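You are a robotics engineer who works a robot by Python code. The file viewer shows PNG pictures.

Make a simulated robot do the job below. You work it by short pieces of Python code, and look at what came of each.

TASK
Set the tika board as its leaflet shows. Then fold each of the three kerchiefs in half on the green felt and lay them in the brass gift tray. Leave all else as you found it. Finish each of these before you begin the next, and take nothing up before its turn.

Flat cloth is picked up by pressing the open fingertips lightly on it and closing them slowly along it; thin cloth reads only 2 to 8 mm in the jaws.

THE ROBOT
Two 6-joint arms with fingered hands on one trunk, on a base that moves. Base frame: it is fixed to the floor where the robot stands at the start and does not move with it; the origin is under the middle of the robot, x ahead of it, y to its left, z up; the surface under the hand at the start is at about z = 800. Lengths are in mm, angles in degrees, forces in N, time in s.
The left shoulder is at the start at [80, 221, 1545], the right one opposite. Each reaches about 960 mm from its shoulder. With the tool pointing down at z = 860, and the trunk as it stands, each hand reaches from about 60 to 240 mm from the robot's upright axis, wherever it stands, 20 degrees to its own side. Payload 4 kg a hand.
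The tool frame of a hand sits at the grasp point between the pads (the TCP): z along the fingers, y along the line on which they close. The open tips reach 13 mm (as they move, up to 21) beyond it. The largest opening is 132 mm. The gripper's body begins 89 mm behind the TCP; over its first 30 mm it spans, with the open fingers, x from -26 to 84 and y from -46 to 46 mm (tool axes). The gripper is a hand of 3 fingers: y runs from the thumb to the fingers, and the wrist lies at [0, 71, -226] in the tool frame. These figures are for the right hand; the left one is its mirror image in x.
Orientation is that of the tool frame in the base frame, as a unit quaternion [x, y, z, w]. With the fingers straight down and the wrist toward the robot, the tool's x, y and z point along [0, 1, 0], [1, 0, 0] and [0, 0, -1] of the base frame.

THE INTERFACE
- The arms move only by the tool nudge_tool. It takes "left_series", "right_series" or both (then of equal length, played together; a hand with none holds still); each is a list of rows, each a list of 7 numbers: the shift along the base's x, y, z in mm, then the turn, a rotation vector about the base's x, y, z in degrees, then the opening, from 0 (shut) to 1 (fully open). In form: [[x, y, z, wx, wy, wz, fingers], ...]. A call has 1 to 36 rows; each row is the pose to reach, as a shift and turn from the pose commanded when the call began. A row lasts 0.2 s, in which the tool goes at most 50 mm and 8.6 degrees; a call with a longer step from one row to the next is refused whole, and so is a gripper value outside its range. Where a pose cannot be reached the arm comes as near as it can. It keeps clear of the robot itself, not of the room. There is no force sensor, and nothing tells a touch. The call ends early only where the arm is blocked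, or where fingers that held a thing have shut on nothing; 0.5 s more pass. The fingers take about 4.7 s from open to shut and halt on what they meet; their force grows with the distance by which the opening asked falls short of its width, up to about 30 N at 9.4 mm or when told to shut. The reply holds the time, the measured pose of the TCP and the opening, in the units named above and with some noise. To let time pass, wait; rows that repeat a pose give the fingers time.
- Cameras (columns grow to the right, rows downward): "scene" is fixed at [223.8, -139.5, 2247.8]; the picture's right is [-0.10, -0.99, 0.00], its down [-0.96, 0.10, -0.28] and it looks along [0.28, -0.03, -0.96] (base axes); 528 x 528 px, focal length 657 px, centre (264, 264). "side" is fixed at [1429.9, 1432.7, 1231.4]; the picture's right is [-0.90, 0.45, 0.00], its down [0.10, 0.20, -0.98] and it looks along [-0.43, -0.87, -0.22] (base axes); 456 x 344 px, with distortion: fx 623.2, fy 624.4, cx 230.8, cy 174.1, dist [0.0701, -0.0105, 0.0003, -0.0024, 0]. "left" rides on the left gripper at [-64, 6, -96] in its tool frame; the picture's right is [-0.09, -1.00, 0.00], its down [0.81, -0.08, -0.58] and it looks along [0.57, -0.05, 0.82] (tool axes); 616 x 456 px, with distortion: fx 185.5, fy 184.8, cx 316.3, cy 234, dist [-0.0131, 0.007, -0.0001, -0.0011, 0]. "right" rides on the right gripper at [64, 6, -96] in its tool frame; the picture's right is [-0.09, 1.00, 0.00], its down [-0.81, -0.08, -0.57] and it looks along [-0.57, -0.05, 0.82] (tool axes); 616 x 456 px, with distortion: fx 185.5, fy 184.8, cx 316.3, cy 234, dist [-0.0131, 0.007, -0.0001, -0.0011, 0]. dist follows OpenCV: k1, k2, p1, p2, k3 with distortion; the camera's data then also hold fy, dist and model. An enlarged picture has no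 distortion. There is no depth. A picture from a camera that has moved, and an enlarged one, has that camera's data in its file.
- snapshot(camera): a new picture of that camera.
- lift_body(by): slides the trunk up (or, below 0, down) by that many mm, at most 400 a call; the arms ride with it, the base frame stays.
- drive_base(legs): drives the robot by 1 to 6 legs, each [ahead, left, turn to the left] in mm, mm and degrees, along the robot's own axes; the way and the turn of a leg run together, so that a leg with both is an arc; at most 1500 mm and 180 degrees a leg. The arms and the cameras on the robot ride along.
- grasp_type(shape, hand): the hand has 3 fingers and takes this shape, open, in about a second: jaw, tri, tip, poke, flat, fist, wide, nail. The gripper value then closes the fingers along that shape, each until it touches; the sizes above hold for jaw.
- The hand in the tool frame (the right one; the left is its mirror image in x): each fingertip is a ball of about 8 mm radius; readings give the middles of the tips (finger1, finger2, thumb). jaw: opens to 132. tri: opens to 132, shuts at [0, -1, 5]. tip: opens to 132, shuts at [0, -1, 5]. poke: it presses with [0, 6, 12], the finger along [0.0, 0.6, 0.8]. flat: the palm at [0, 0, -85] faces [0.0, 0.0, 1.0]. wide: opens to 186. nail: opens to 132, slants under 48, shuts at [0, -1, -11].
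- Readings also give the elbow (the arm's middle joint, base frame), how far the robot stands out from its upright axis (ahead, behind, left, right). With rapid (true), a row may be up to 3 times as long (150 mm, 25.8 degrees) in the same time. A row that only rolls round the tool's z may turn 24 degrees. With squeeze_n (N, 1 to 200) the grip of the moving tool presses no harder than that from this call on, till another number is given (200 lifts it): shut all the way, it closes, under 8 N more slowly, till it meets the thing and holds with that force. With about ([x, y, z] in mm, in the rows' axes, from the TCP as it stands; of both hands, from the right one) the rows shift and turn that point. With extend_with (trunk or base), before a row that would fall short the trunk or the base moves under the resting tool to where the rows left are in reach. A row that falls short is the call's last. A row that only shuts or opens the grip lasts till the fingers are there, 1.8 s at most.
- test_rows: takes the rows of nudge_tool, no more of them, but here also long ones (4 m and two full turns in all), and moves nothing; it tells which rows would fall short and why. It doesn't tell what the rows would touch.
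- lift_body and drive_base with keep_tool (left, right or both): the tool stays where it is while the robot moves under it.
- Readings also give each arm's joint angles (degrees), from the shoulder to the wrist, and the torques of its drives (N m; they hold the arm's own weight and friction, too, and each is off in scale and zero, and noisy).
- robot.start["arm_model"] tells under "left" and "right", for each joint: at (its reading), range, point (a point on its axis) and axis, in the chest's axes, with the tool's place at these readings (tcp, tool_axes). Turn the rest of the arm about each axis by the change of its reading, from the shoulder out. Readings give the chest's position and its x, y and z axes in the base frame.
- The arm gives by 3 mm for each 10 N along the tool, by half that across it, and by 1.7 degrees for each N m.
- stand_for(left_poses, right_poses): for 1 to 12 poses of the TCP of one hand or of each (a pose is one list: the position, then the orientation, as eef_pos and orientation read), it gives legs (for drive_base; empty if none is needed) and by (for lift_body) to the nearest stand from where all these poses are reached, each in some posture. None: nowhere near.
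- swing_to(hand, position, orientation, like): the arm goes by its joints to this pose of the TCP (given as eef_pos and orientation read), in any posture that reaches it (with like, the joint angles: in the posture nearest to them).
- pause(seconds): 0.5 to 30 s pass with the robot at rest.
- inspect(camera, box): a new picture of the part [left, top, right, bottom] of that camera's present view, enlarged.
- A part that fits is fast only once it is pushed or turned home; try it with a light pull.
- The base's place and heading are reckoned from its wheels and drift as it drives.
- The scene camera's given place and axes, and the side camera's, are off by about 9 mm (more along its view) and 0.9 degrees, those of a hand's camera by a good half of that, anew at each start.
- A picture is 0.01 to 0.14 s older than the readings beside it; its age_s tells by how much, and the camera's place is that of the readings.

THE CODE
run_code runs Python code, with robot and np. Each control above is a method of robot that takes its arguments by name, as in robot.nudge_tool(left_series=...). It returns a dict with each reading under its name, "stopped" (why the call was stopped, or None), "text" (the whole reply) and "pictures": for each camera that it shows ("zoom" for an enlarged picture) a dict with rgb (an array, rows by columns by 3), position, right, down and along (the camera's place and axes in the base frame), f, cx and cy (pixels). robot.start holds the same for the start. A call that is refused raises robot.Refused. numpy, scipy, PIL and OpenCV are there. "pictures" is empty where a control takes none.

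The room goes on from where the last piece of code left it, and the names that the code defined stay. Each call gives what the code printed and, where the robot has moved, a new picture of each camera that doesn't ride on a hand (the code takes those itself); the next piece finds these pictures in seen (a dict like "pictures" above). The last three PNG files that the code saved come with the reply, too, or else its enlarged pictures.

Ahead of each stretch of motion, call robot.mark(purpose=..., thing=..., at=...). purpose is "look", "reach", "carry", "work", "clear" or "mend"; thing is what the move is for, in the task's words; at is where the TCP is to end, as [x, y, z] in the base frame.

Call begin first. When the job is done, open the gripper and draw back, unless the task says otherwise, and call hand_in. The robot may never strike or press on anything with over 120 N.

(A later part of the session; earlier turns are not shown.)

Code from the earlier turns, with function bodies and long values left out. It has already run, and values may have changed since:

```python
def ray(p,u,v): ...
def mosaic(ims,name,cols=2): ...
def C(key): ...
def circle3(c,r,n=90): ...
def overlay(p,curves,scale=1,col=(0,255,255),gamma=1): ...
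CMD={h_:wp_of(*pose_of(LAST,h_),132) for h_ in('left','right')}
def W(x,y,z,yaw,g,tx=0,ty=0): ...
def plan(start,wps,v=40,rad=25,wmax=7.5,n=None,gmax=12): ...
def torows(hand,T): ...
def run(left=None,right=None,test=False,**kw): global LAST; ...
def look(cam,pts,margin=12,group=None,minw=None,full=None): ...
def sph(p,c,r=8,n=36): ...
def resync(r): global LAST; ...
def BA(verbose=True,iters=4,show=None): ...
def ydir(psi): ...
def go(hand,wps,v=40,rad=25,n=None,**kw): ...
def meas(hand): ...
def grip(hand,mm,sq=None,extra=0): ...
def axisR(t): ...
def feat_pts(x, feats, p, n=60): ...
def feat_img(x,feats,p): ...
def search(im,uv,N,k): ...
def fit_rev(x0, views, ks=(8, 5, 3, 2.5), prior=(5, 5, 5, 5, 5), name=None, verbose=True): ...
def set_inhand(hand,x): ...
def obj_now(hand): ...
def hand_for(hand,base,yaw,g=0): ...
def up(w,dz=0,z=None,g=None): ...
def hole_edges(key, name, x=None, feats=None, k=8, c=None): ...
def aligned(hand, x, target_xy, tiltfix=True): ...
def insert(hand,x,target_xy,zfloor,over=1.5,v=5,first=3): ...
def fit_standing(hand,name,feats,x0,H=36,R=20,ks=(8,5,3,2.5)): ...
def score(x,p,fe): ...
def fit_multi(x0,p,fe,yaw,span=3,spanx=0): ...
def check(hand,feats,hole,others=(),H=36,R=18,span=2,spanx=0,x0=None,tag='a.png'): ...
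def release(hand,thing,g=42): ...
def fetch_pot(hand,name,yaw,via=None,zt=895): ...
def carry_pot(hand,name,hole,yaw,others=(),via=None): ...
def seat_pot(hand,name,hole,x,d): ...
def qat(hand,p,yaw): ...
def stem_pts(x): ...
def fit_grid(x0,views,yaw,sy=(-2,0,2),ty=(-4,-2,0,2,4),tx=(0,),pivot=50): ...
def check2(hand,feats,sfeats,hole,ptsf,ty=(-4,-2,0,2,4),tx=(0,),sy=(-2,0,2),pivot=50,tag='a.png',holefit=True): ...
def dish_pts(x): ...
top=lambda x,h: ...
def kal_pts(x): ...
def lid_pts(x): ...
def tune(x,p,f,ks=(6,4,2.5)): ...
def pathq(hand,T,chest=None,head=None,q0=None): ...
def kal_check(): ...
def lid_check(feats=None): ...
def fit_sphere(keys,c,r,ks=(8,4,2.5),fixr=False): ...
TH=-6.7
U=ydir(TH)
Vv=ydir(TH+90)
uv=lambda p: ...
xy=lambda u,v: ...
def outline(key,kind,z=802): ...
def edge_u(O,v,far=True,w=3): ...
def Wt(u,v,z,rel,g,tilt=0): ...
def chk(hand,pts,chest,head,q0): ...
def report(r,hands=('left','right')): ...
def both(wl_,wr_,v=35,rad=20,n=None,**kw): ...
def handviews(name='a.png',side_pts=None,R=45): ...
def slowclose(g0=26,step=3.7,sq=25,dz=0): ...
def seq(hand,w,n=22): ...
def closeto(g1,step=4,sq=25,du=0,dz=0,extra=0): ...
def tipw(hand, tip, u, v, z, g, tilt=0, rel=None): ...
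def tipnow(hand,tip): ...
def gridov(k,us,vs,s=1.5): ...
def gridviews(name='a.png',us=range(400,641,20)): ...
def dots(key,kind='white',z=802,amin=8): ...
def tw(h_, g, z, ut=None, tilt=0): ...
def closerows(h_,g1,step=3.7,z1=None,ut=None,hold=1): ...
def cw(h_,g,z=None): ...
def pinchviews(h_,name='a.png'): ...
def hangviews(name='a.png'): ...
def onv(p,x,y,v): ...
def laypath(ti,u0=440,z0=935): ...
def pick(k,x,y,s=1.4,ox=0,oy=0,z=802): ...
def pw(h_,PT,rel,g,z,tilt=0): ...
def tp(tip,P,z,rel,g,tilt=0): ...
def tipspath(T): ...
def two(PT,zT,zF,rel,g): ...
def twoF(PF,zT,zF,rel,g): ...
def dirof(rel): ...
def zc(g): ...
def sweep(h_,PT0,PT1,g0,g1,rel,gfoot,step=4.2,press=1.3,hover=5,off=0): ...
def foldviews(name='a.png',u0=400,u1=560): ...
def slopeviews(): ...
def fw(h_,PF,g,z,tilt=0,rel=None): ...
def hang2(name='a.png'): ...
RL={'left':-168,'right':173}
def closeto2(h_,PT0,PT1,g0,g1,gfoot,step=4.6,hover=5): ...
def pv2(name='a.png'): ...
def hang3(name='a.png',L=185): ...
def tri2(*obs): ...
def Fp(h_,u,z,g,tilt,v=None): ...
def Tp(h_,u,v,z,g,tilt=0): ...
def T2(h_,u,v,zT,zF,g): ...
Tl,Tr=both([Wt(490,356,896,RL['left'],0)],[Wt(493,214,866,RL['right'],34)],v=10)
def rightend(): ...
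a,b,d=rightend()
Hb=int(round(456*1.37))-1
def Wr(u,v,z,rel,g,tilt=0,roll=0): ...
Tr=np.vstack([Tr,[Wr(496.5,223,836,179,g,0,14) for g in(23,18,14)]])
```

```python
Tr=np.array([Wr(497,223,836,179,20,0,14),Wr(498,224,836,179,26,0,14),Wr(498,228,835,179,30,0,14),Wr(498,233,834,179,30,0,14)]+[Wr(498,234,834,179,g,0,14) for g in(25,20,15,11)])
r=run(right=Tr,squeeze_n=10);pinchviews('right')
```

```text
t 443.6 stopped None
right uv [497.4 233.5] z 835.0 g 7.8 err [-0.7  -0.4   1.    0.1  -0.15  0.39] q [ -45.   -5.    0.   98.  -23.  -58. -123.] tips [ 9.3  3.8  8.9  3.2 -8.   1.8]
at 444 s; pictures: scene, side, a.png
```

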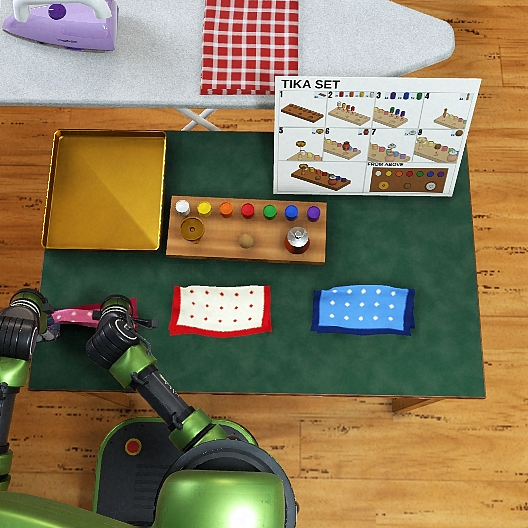

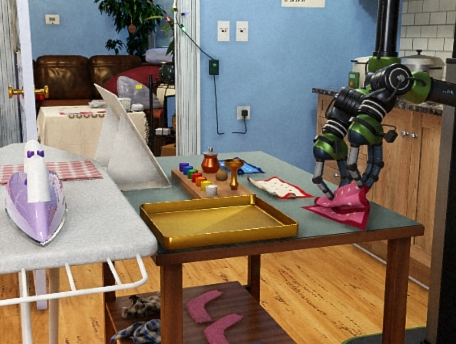

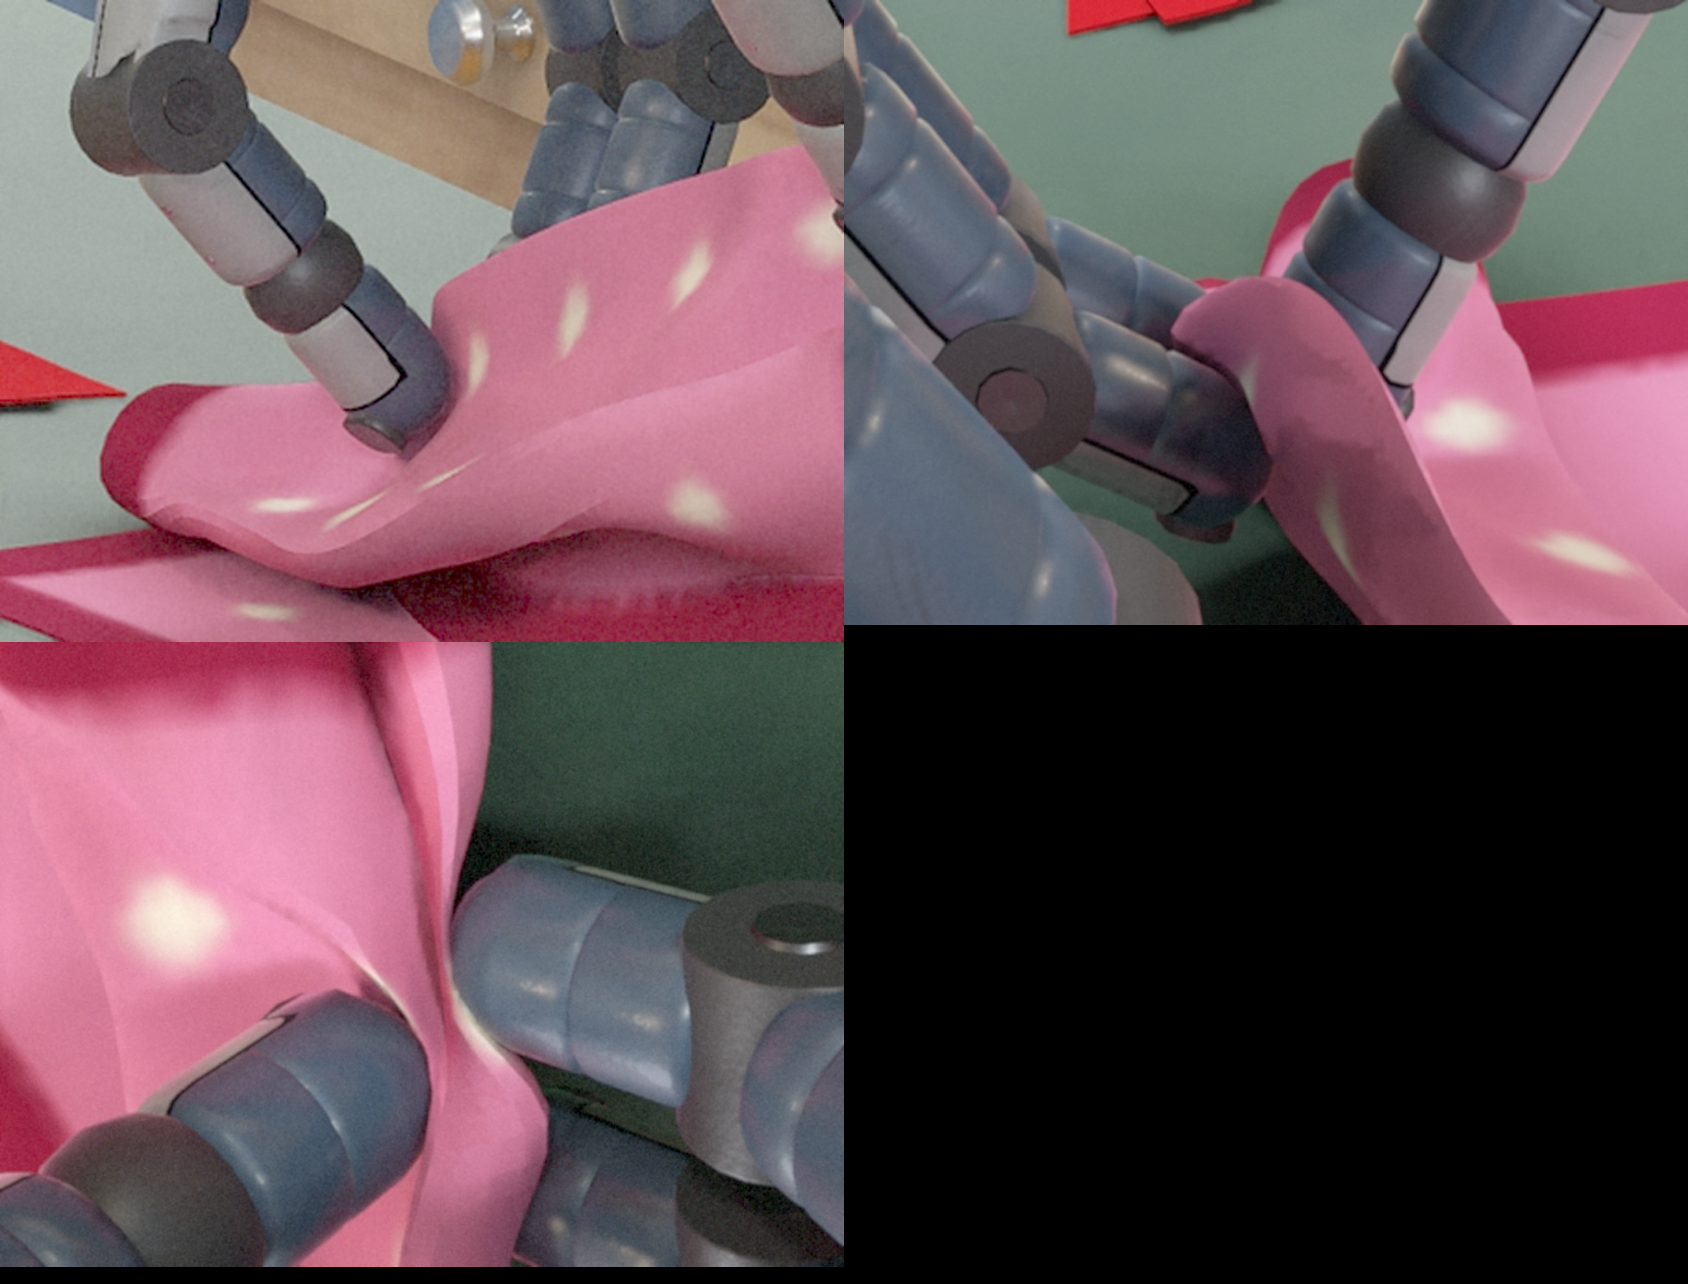

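```python
Tr=np.array([Wr(498,234,834,179,g,0,14) for g in(6,2,0,0)])
r=run(right=Tr,squeeze_n=10)
Tl,Tr=both([Wr(492,356,910,RL['left'],0),Wr(490,356,950,RL['left'],0,0,-3)],[Wr(497,225,880,179,0,0,7),Wr(490,219,950,179,0,0,2)],v=16,rad=20)
print(pathq('left',Tl),pathq('right',Tr))
t=robot.test_rows(left_series=torows('left',Tl),right_series=torows('right',Tr));print(t['text'])
```

```text
t 444.9 stopped None
right uv [497.4 233.5] z 835.0 g 4.8 err [-0.7  -0.4   1.    0.1  -0.15  0.39] q [ -45.   -5.    0.   98.  -23.  -58. -123.] tips [ 7.1  3.4  7.8  4.2 -6.4  0.7]
{'err': np.float64(0.0), 'margin': array([ 99.,  45.,  16., 150.,  42.,  10.])} {'err': np.float64(0.0), 'margin': array([ 58.,  61.,  34., 136.,  31.,  38.])}
every row is in reach
left fingertips at the last pose, as now bent (base frame): [[522.0, 307.0, 942.0], [523.0, 283.0, 945.0], [535.0, 297.0, 946.0]]
right fingertips at the last pose, as now bent (base frame): [[503.0, 150.0, 946.0], [507.0, 173.0, 947.0], [518.0, 160.0, 950.0]]
at 445 s; pictures: scene, side
```

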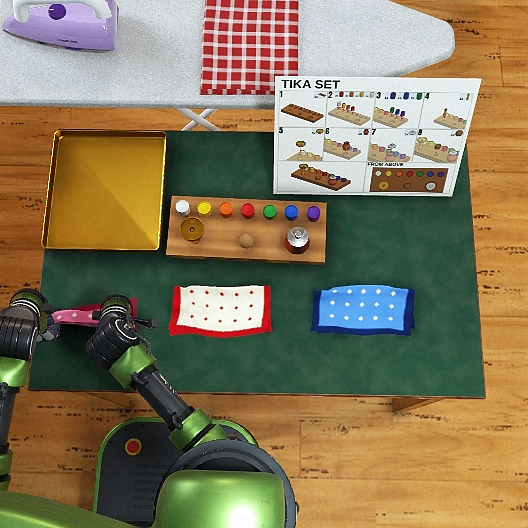

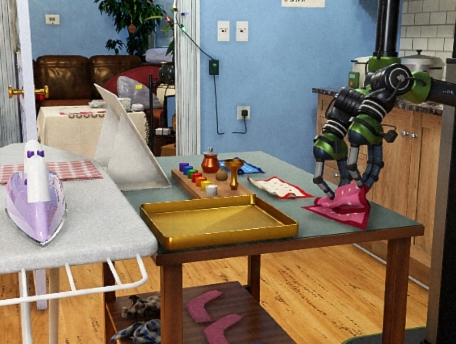

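```python
D0=np.linalg.norm(CMD['left'][:3]-CMD['right'][:3])
for i in range(len(Tl)):
    dd=Tl[i,:3]-Tr[i,:3];du=dd[:2]@U;dz=dd[2];dv=np.sqrt(D0**2-du**2-dz**2);Tr[i,:2]=Tl[i,:2]-U*du-Vv*dv
print(D0,[round(uv(w)[1]) for w in Tr])
robot.mark(purpose='work',thing='pink kerchief',at=[*xy(490,288),950])
r=run(left=Tl,right=Tr,squeeze_n=10);ks=hang3(L=140)
```

```text
137.08391590555038 [233, 231, 229, 226, 224, 222, 220, 219, 219, 219, 219]
t 447.7 stopped None
left uv [490.2 355.5] z 950.4 g 0.0 err [ 0.11 -0.5   0.4  -0.11 -0.23  0.56] q [  -5.  -20.    0.  132.   -9.  -74. -162.] tips [ 5.   7.   5.   6.1 -7.2  4.1]
right uv [489.5 219.2] z 950.7 g 4.8 err [-0.49  0.35  0.7   0.16  0.04  0.18] q [ -50.    0.    0.  114.  -29.  -85. -134.] tips [ 7.1  3.4  7.8  4.2 -6.4  0.7]
at 448 s; pictures: scene, side, a.png
```

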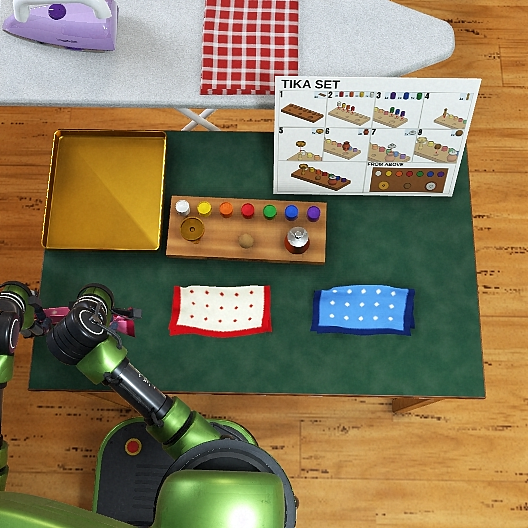

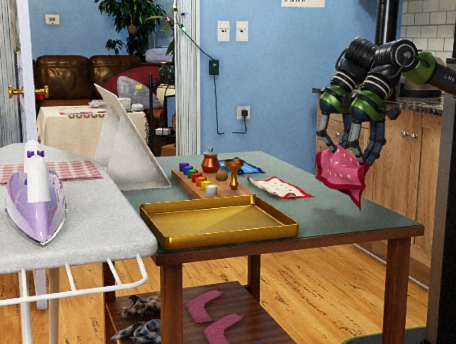

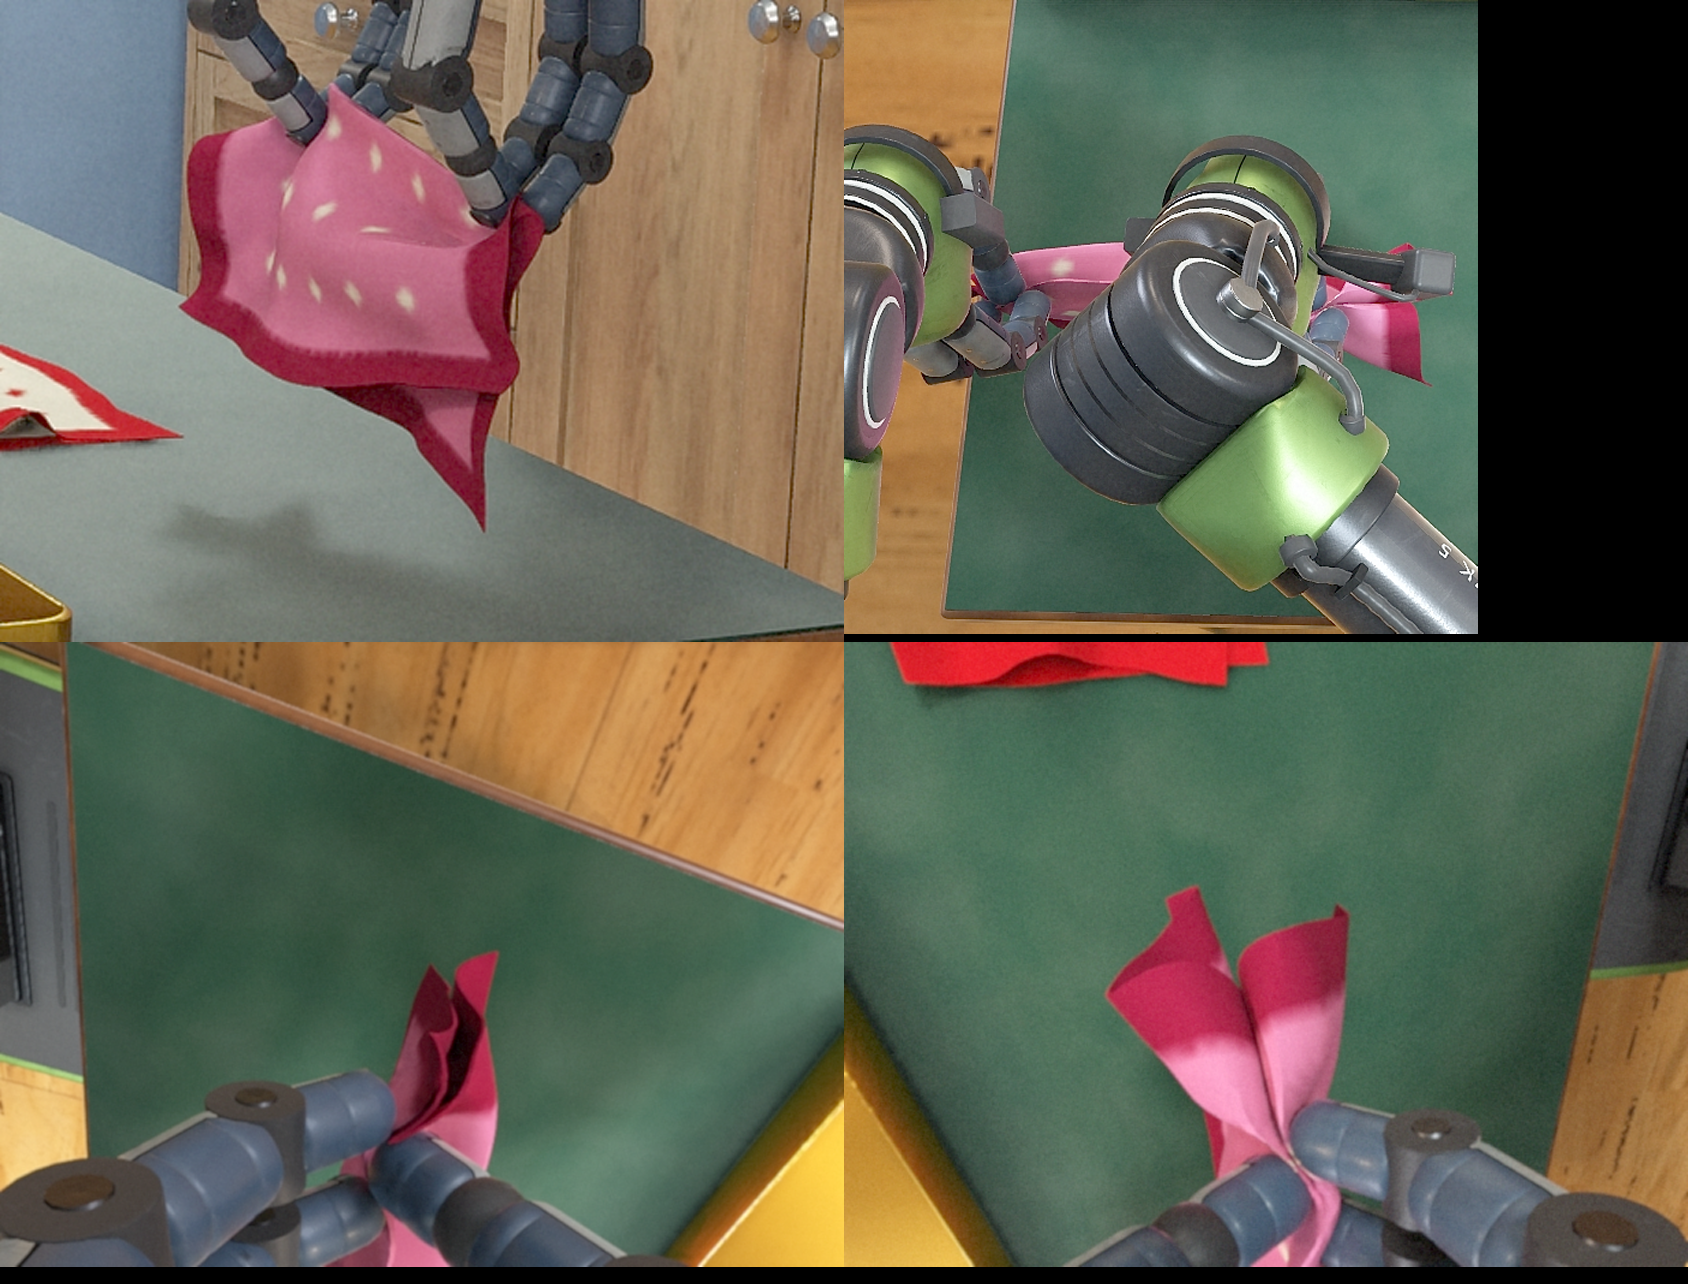

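```python
ks=hang3('b.png',L=140)
m=meas('left')[:3]
a=look('right',np.array([m+d for d in([45,0,15],[-45,0,-110],[0,-40,-110])]),1,minw=60)
b=look('side',np.array([m+d for d in([40,0,15],[-30,20,-75])]),1,minw=50)
c=look('left',np.array([m+d for d in([30,0,0],[-30,30,-20],[0,40,-115])]),1,minw=60)
mosaic([overlay(C(a),[],1.37,gamma=.7)[::-1],overlay(C(b),[],1.85,gamma=.6),overlay(C(c),[],1.37,gamma=.7)],'a.png')
```

```text
at 448 s; pictures: b.png, a.png
```

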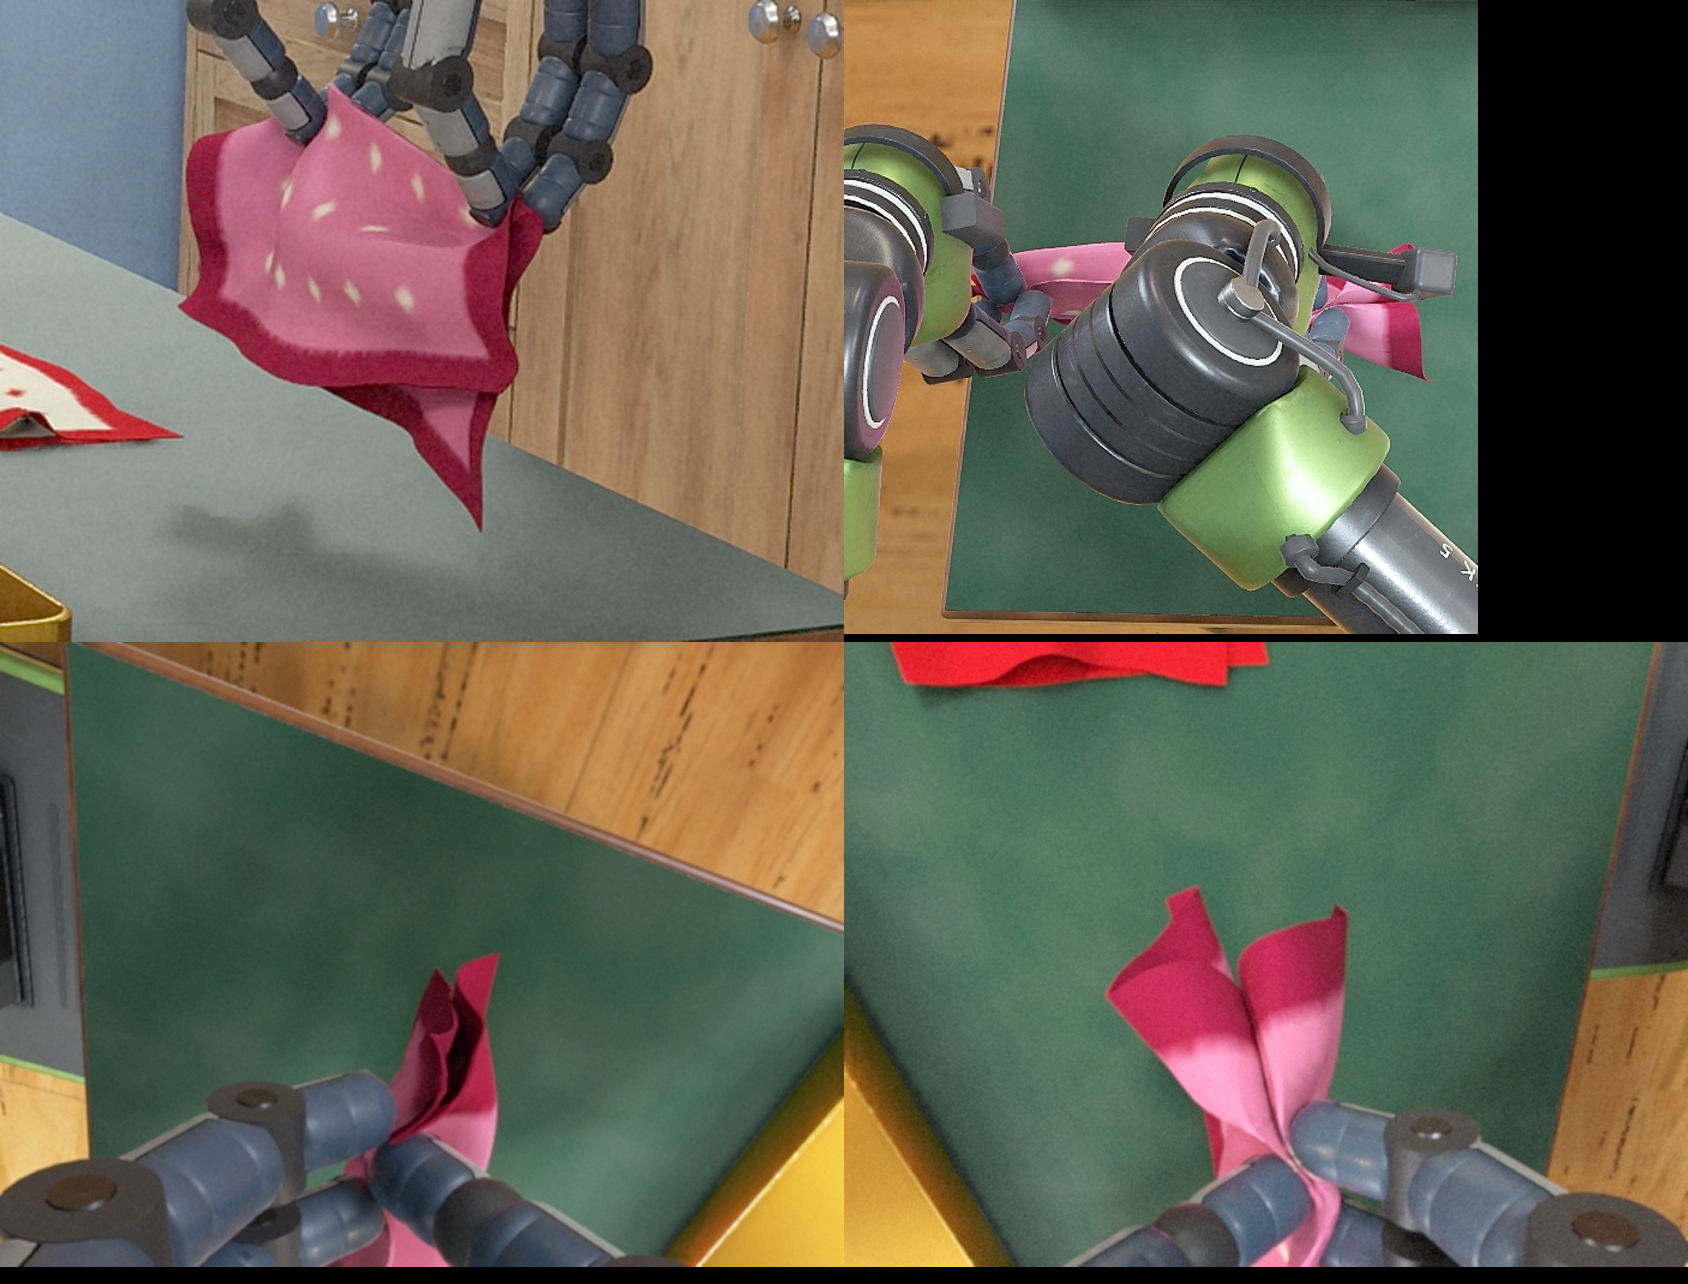

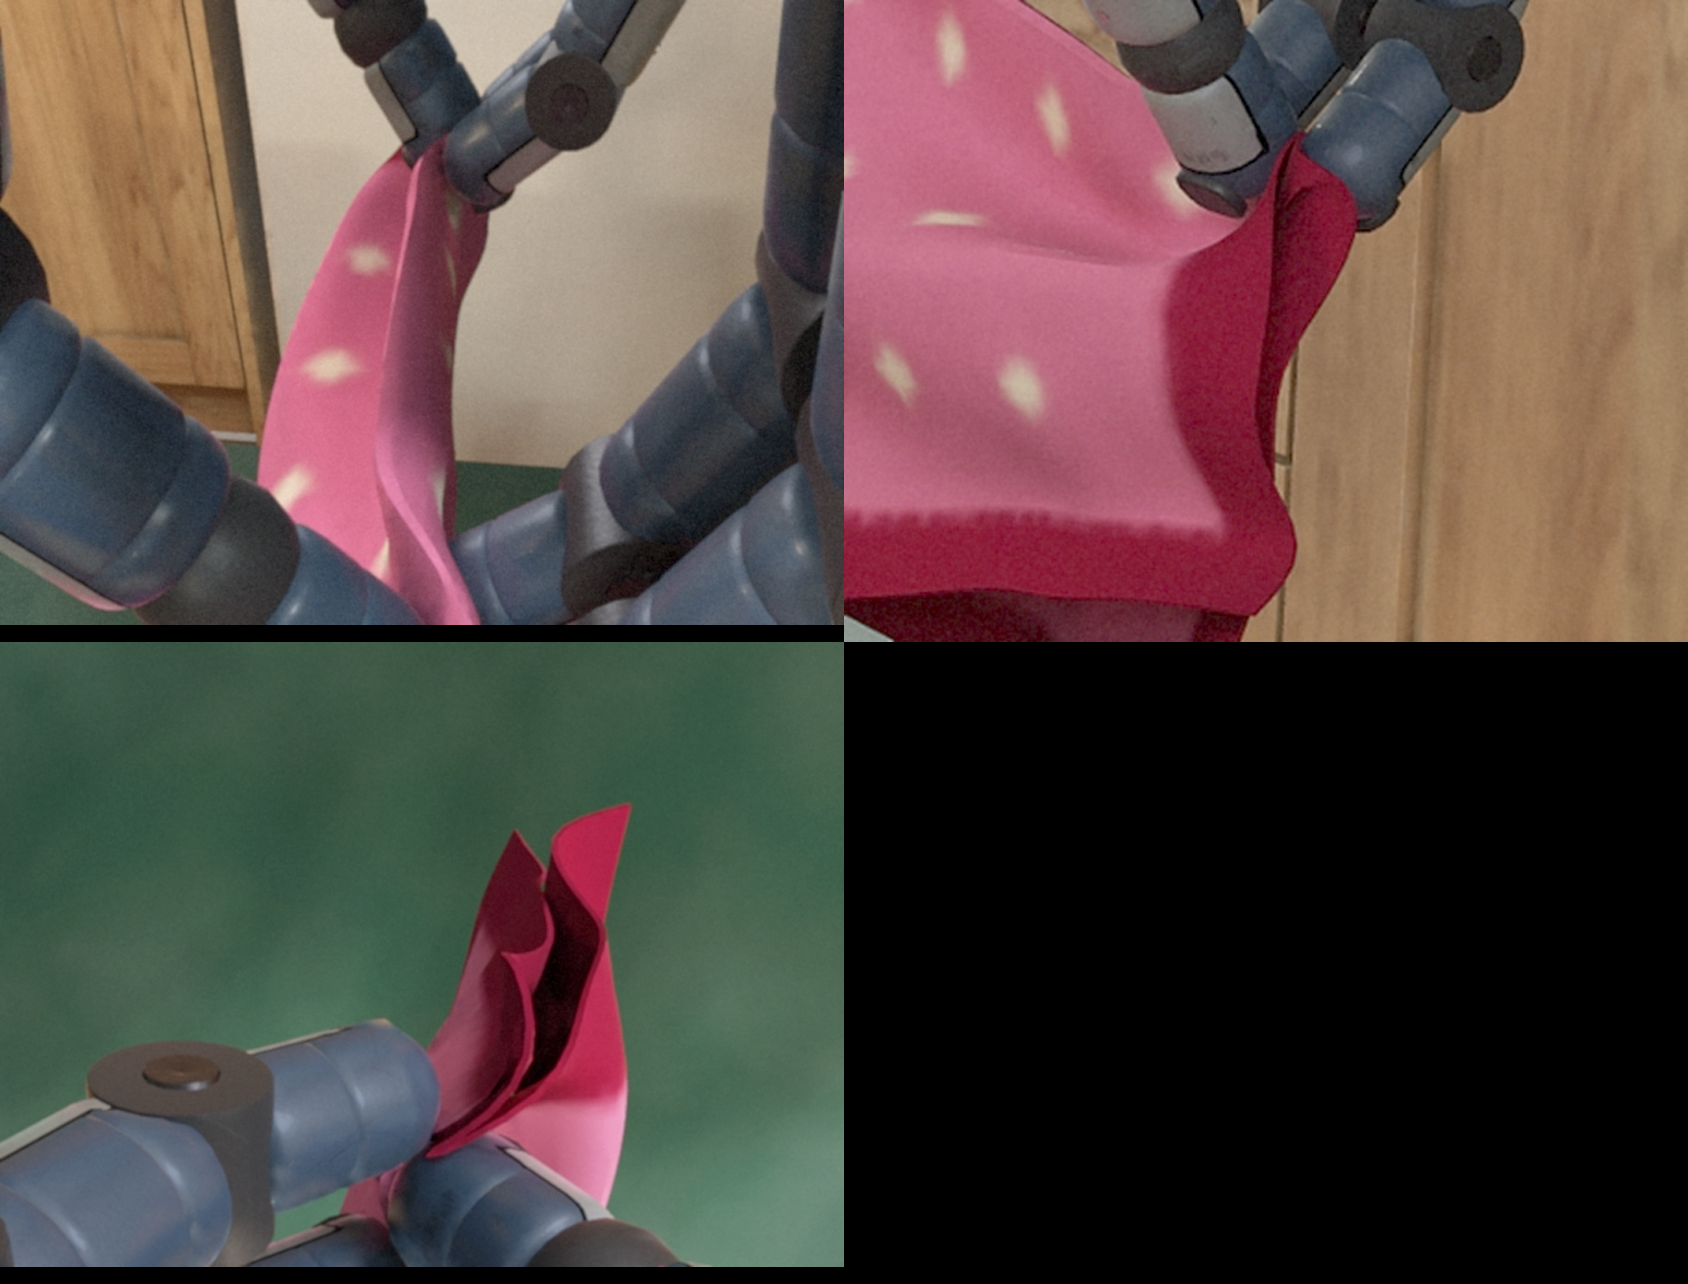

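```python
def keepD(Tl,Tr,D0,fix='left'):
    for i in range(len(Tl)):
        dd=Tl[i,:3]-Tr[i,:3];du=dd[:2]@U;dz=dd[2];dv=np.sqrt(D0**2-du**2-dz**2)
        if fix=='left': Tr[i,:2]=Tl[i,:2]-U*du-Vv*dv
        else: Tl[i,:2]=Tr[i,:2]+U*du+Vv*dv
    return Tl,Tr
Tl,Tr=both([Wr(505,356,922,RL['left'],0,0,-4),Wr(540,356,905,RL['left'],0,0,-6),Wr(570,350,846,RL['left'],0,0,-12)],
           [Wr(505,219,924,179,0,0,2),Wr(540,219,908,179,0,0,2),Wr(562,219,886,179,0,0,0)],v=13,rad=20)
Tl,Tr=keepD(Tl,Tr,D0,'right')
e=Tl[-1].copy();Tl=np.vstack([Tl,[up(e,g=g) for g in(6,12,18,24,30)]])
print(pathq('left',Tl),pathq('right',Tr),uv(e))
robot.mark(purpose='mend',thing='pink kerchief',at=e[:3].tolist())
r=run(left=Tl,right=Tr,squeeze_n=10)
def leftend(u0=480,u1=600):
    a=look('left',np.array([[*xy(u,v),z] for u in(u0,u1) for v in(300,395) for z in(800,845)]),1,minw=60)
    b=look('right',np.array([[*xy(u,v),z] for u in(u0+20,u1) for v in(300,395) for z in(800,850)]),1,minw=60)
    d=look('side',np.array([[*xy(u,v),z] for u in(u0,u1) for v in(180,400) for z in(800,880)]),1,minw=50)
    e=look('scene',np.array([[*xy(u,v),z] for u in(u0,u1) for v in(160,400) for z in(800,880)]),1,minw=50)
    mosaic([overlay(C(a),[],1.37,gamma=.9),overlay(C(b),[],1.37,gamma=.9)[::-1],overlay(C(d),[],1.85,gamma=.7),overlay(C(e),[],1.2,gamma=.8)],'a.png');return a,b,d
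a,b,d=leftend()
```

```text
{'err': np.float64(0.0), 'margin': array([102.,  46.,  16., 155.,  42.,   7.])} {'err': np.float64(0.0), 'margin': array([ 58.,  66.,  34., 136.,  31.,  37.])} [570.   349.87]
t 453.1 stopped None
left uv [569.7 349.8] z 846.1 g 29.6 err [-0.33 -0.08  0.1  -0.17  0.05  0.42] q [   2.  -10.    0.  106.    3.  -57. -166.] tips [ 21.4   5.1  22.9   4.6 -24.7   3.7]
right uv [561.2 219. ] z 886.3 g 4.4 err [-0.81  0.06  0.3   0.16  0.02  0.32] q [ -43.    6.    0.   95.  -28.  -72. -135.] tips [ 7.1  3.4  7.8  4.2 -6.4  0.7]
at 453 s; pictures: scene, side, a.png
```

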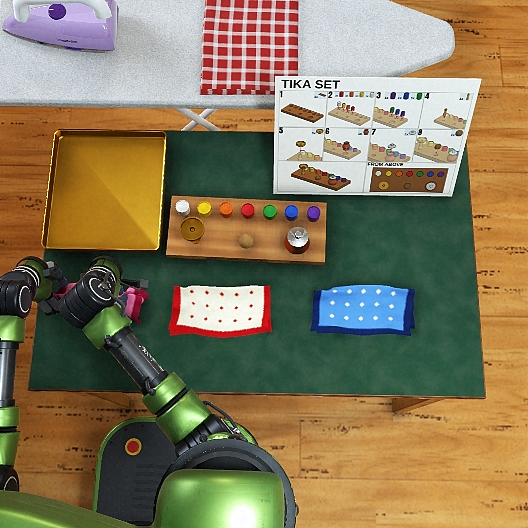

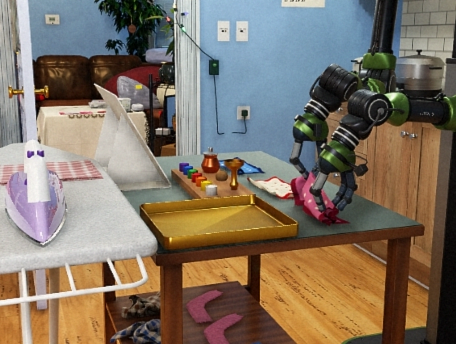

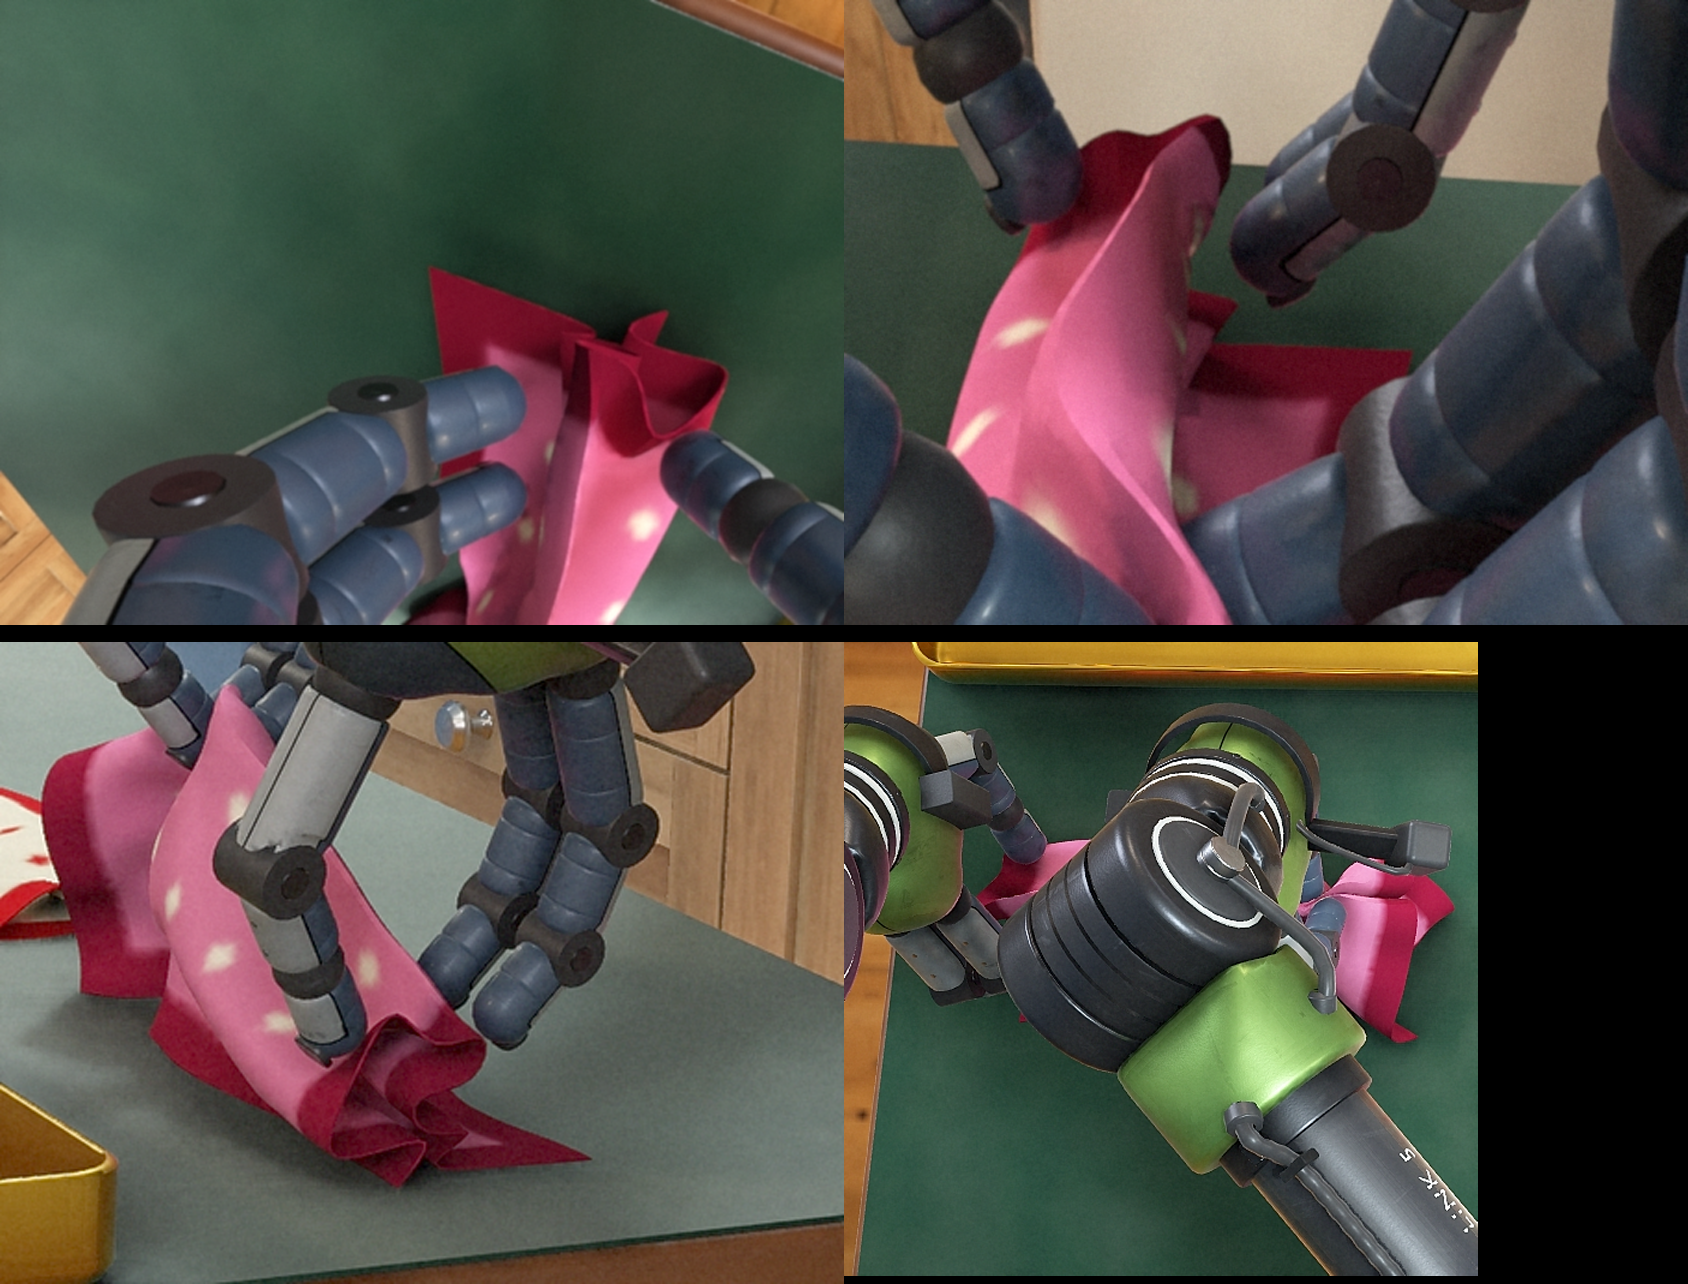

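```python
def planeX(k,p1,p2,s,k2_,pts,s2):
    o,d1=ray(C(k),p1[0]/s,p1[1]/s);_,d2=ray(C(k),p2[0]/s,p2[1]/s);n=np.cross(d1,d2);out=[]
    for x,y in pts:
        o2,d_=ray(C(k2_),x/s2,y/s2);X=o2+d_*((o-o2)@n)/(d_@n);out.append(np.r_[uv(X),X[2]].round(1))
    return np.array(out)
print(planeX(a,(583,380),(553,620),1.37,d,[(485,1045-642),(455,1010-642),(420,965-642),(385,925-642),(345,870-642)],1.85))
print('end',tri2((a,580,345,1.37),(d,485,1045-642,1.85)),'spike',tri2((a,645,452,1.37),(d,400,1015-642,1.85)))
print('dot',tri2((a,643,523,1.37),(b,1020-844,Hb-330,1.37)),tri2((a,617,610,1.37),(b,975-844,Hb-428,1.37)))
print('dot4c1',[onv(C(d),368/1.85,(965-642)/1.85,v) for v in(320,330,340)])
a2=look('left',circle3(np.r_[xy(565,330),838],35),1,minw=60);b2=look('right',circle3(np.r_[xy(565,330),838],35),1,minw=60)
mosaic([overlay(C(a2),[],1.37,gamma=1.3),overlay(C(b2),[],1.37,gamma=.9)[::-1]],'a.png')
```

```text
[[561.7 372.9 839.1]
 [563.7 360.7 845. ]
 [566.1 346.2 853.1]
 [568.4 331.5 860.1]
 [571.2 314.4 870.5]]
end (array([560.9, 373.1, 838.7]), [1.0, 1.0]) spike (array([578.6, 358.4, 845. ]), [0.7, 0.7])
dot (array([590.6, 323.4, 833.5]), [0.1, 0.1]) (array([592.4, 291.9, 842.4]), [0.8, 0.8])
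dot4c1 [array([566.6, 320. , 846.5]), array([572. , 330. , 849.5]), array([577.4, 340. , 852.5])]
at 453 s; pictures: a.png
```

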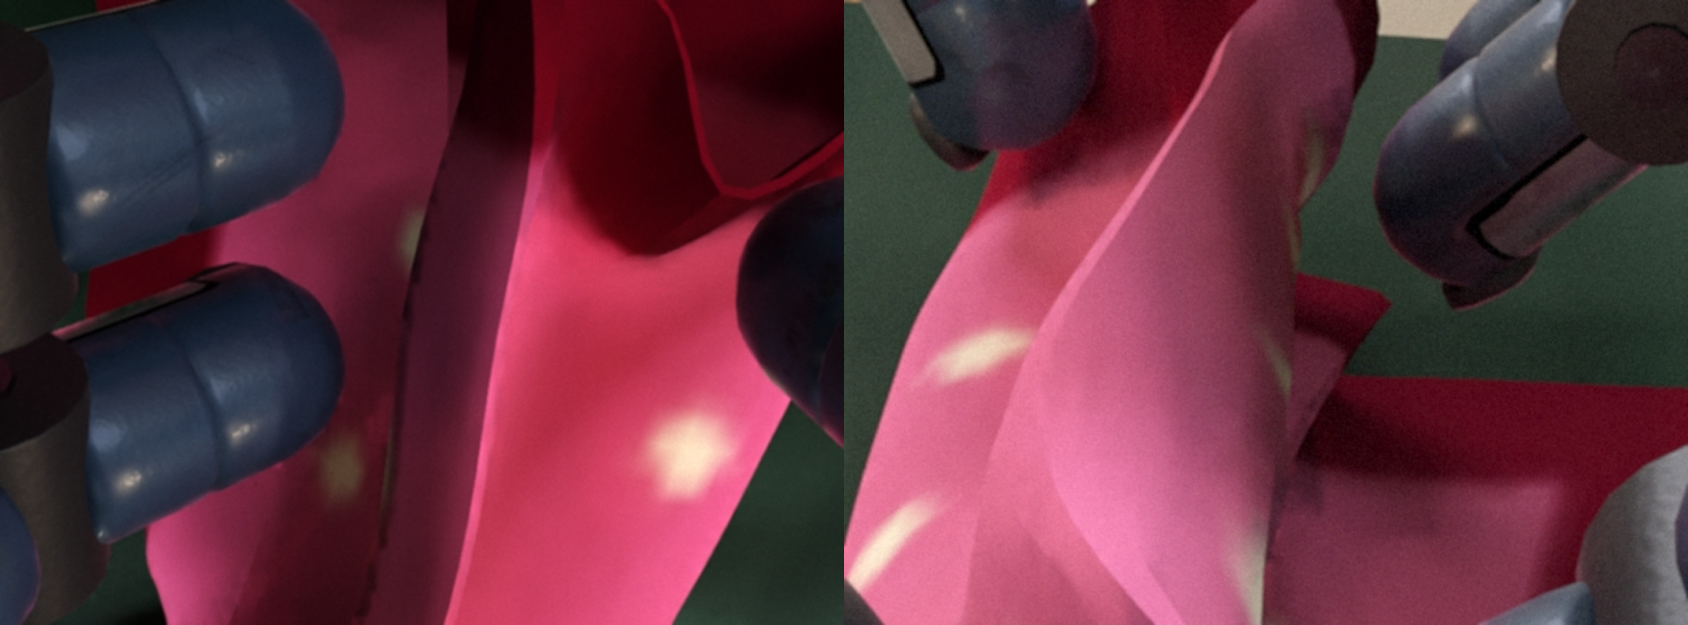

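```python
Tl=np.array([Wr(569,349,848,RL['left'],31,0,-13),Wr(568,344,849,RL['left'],31,0,-16),Wr(567,339,848,RL['left'],29,0,-19)]+[Wr(567,338,847,RL['left'],g,0,-20) for g in(24,19,15,11)])
print(pathq('left',Tl))
robot.mark(purpose='reach',thing='pink kerchief',at=Tl[-1][:3].tolist())
r=run(left=Tl,squeeze_n=10);pinchviews('left')
```

```text
{'err': np.float64(0.0), 'margin': array([102.,  56.,  42., 151.,  58.,   3.])}
t 456.3 stopped None
left uv [567.2 338. ] z 847.1 g 11.1 err [ 0.24 -0.04  0.1  -0.19 -0.09  0.61] q [   5.  -10.    0.  105.   13.  -57. -169.] tips [ 11.1   4.6  11.1   4.  -11.6   2.7]
at 456 s; pictures: scene, side, a.png
```

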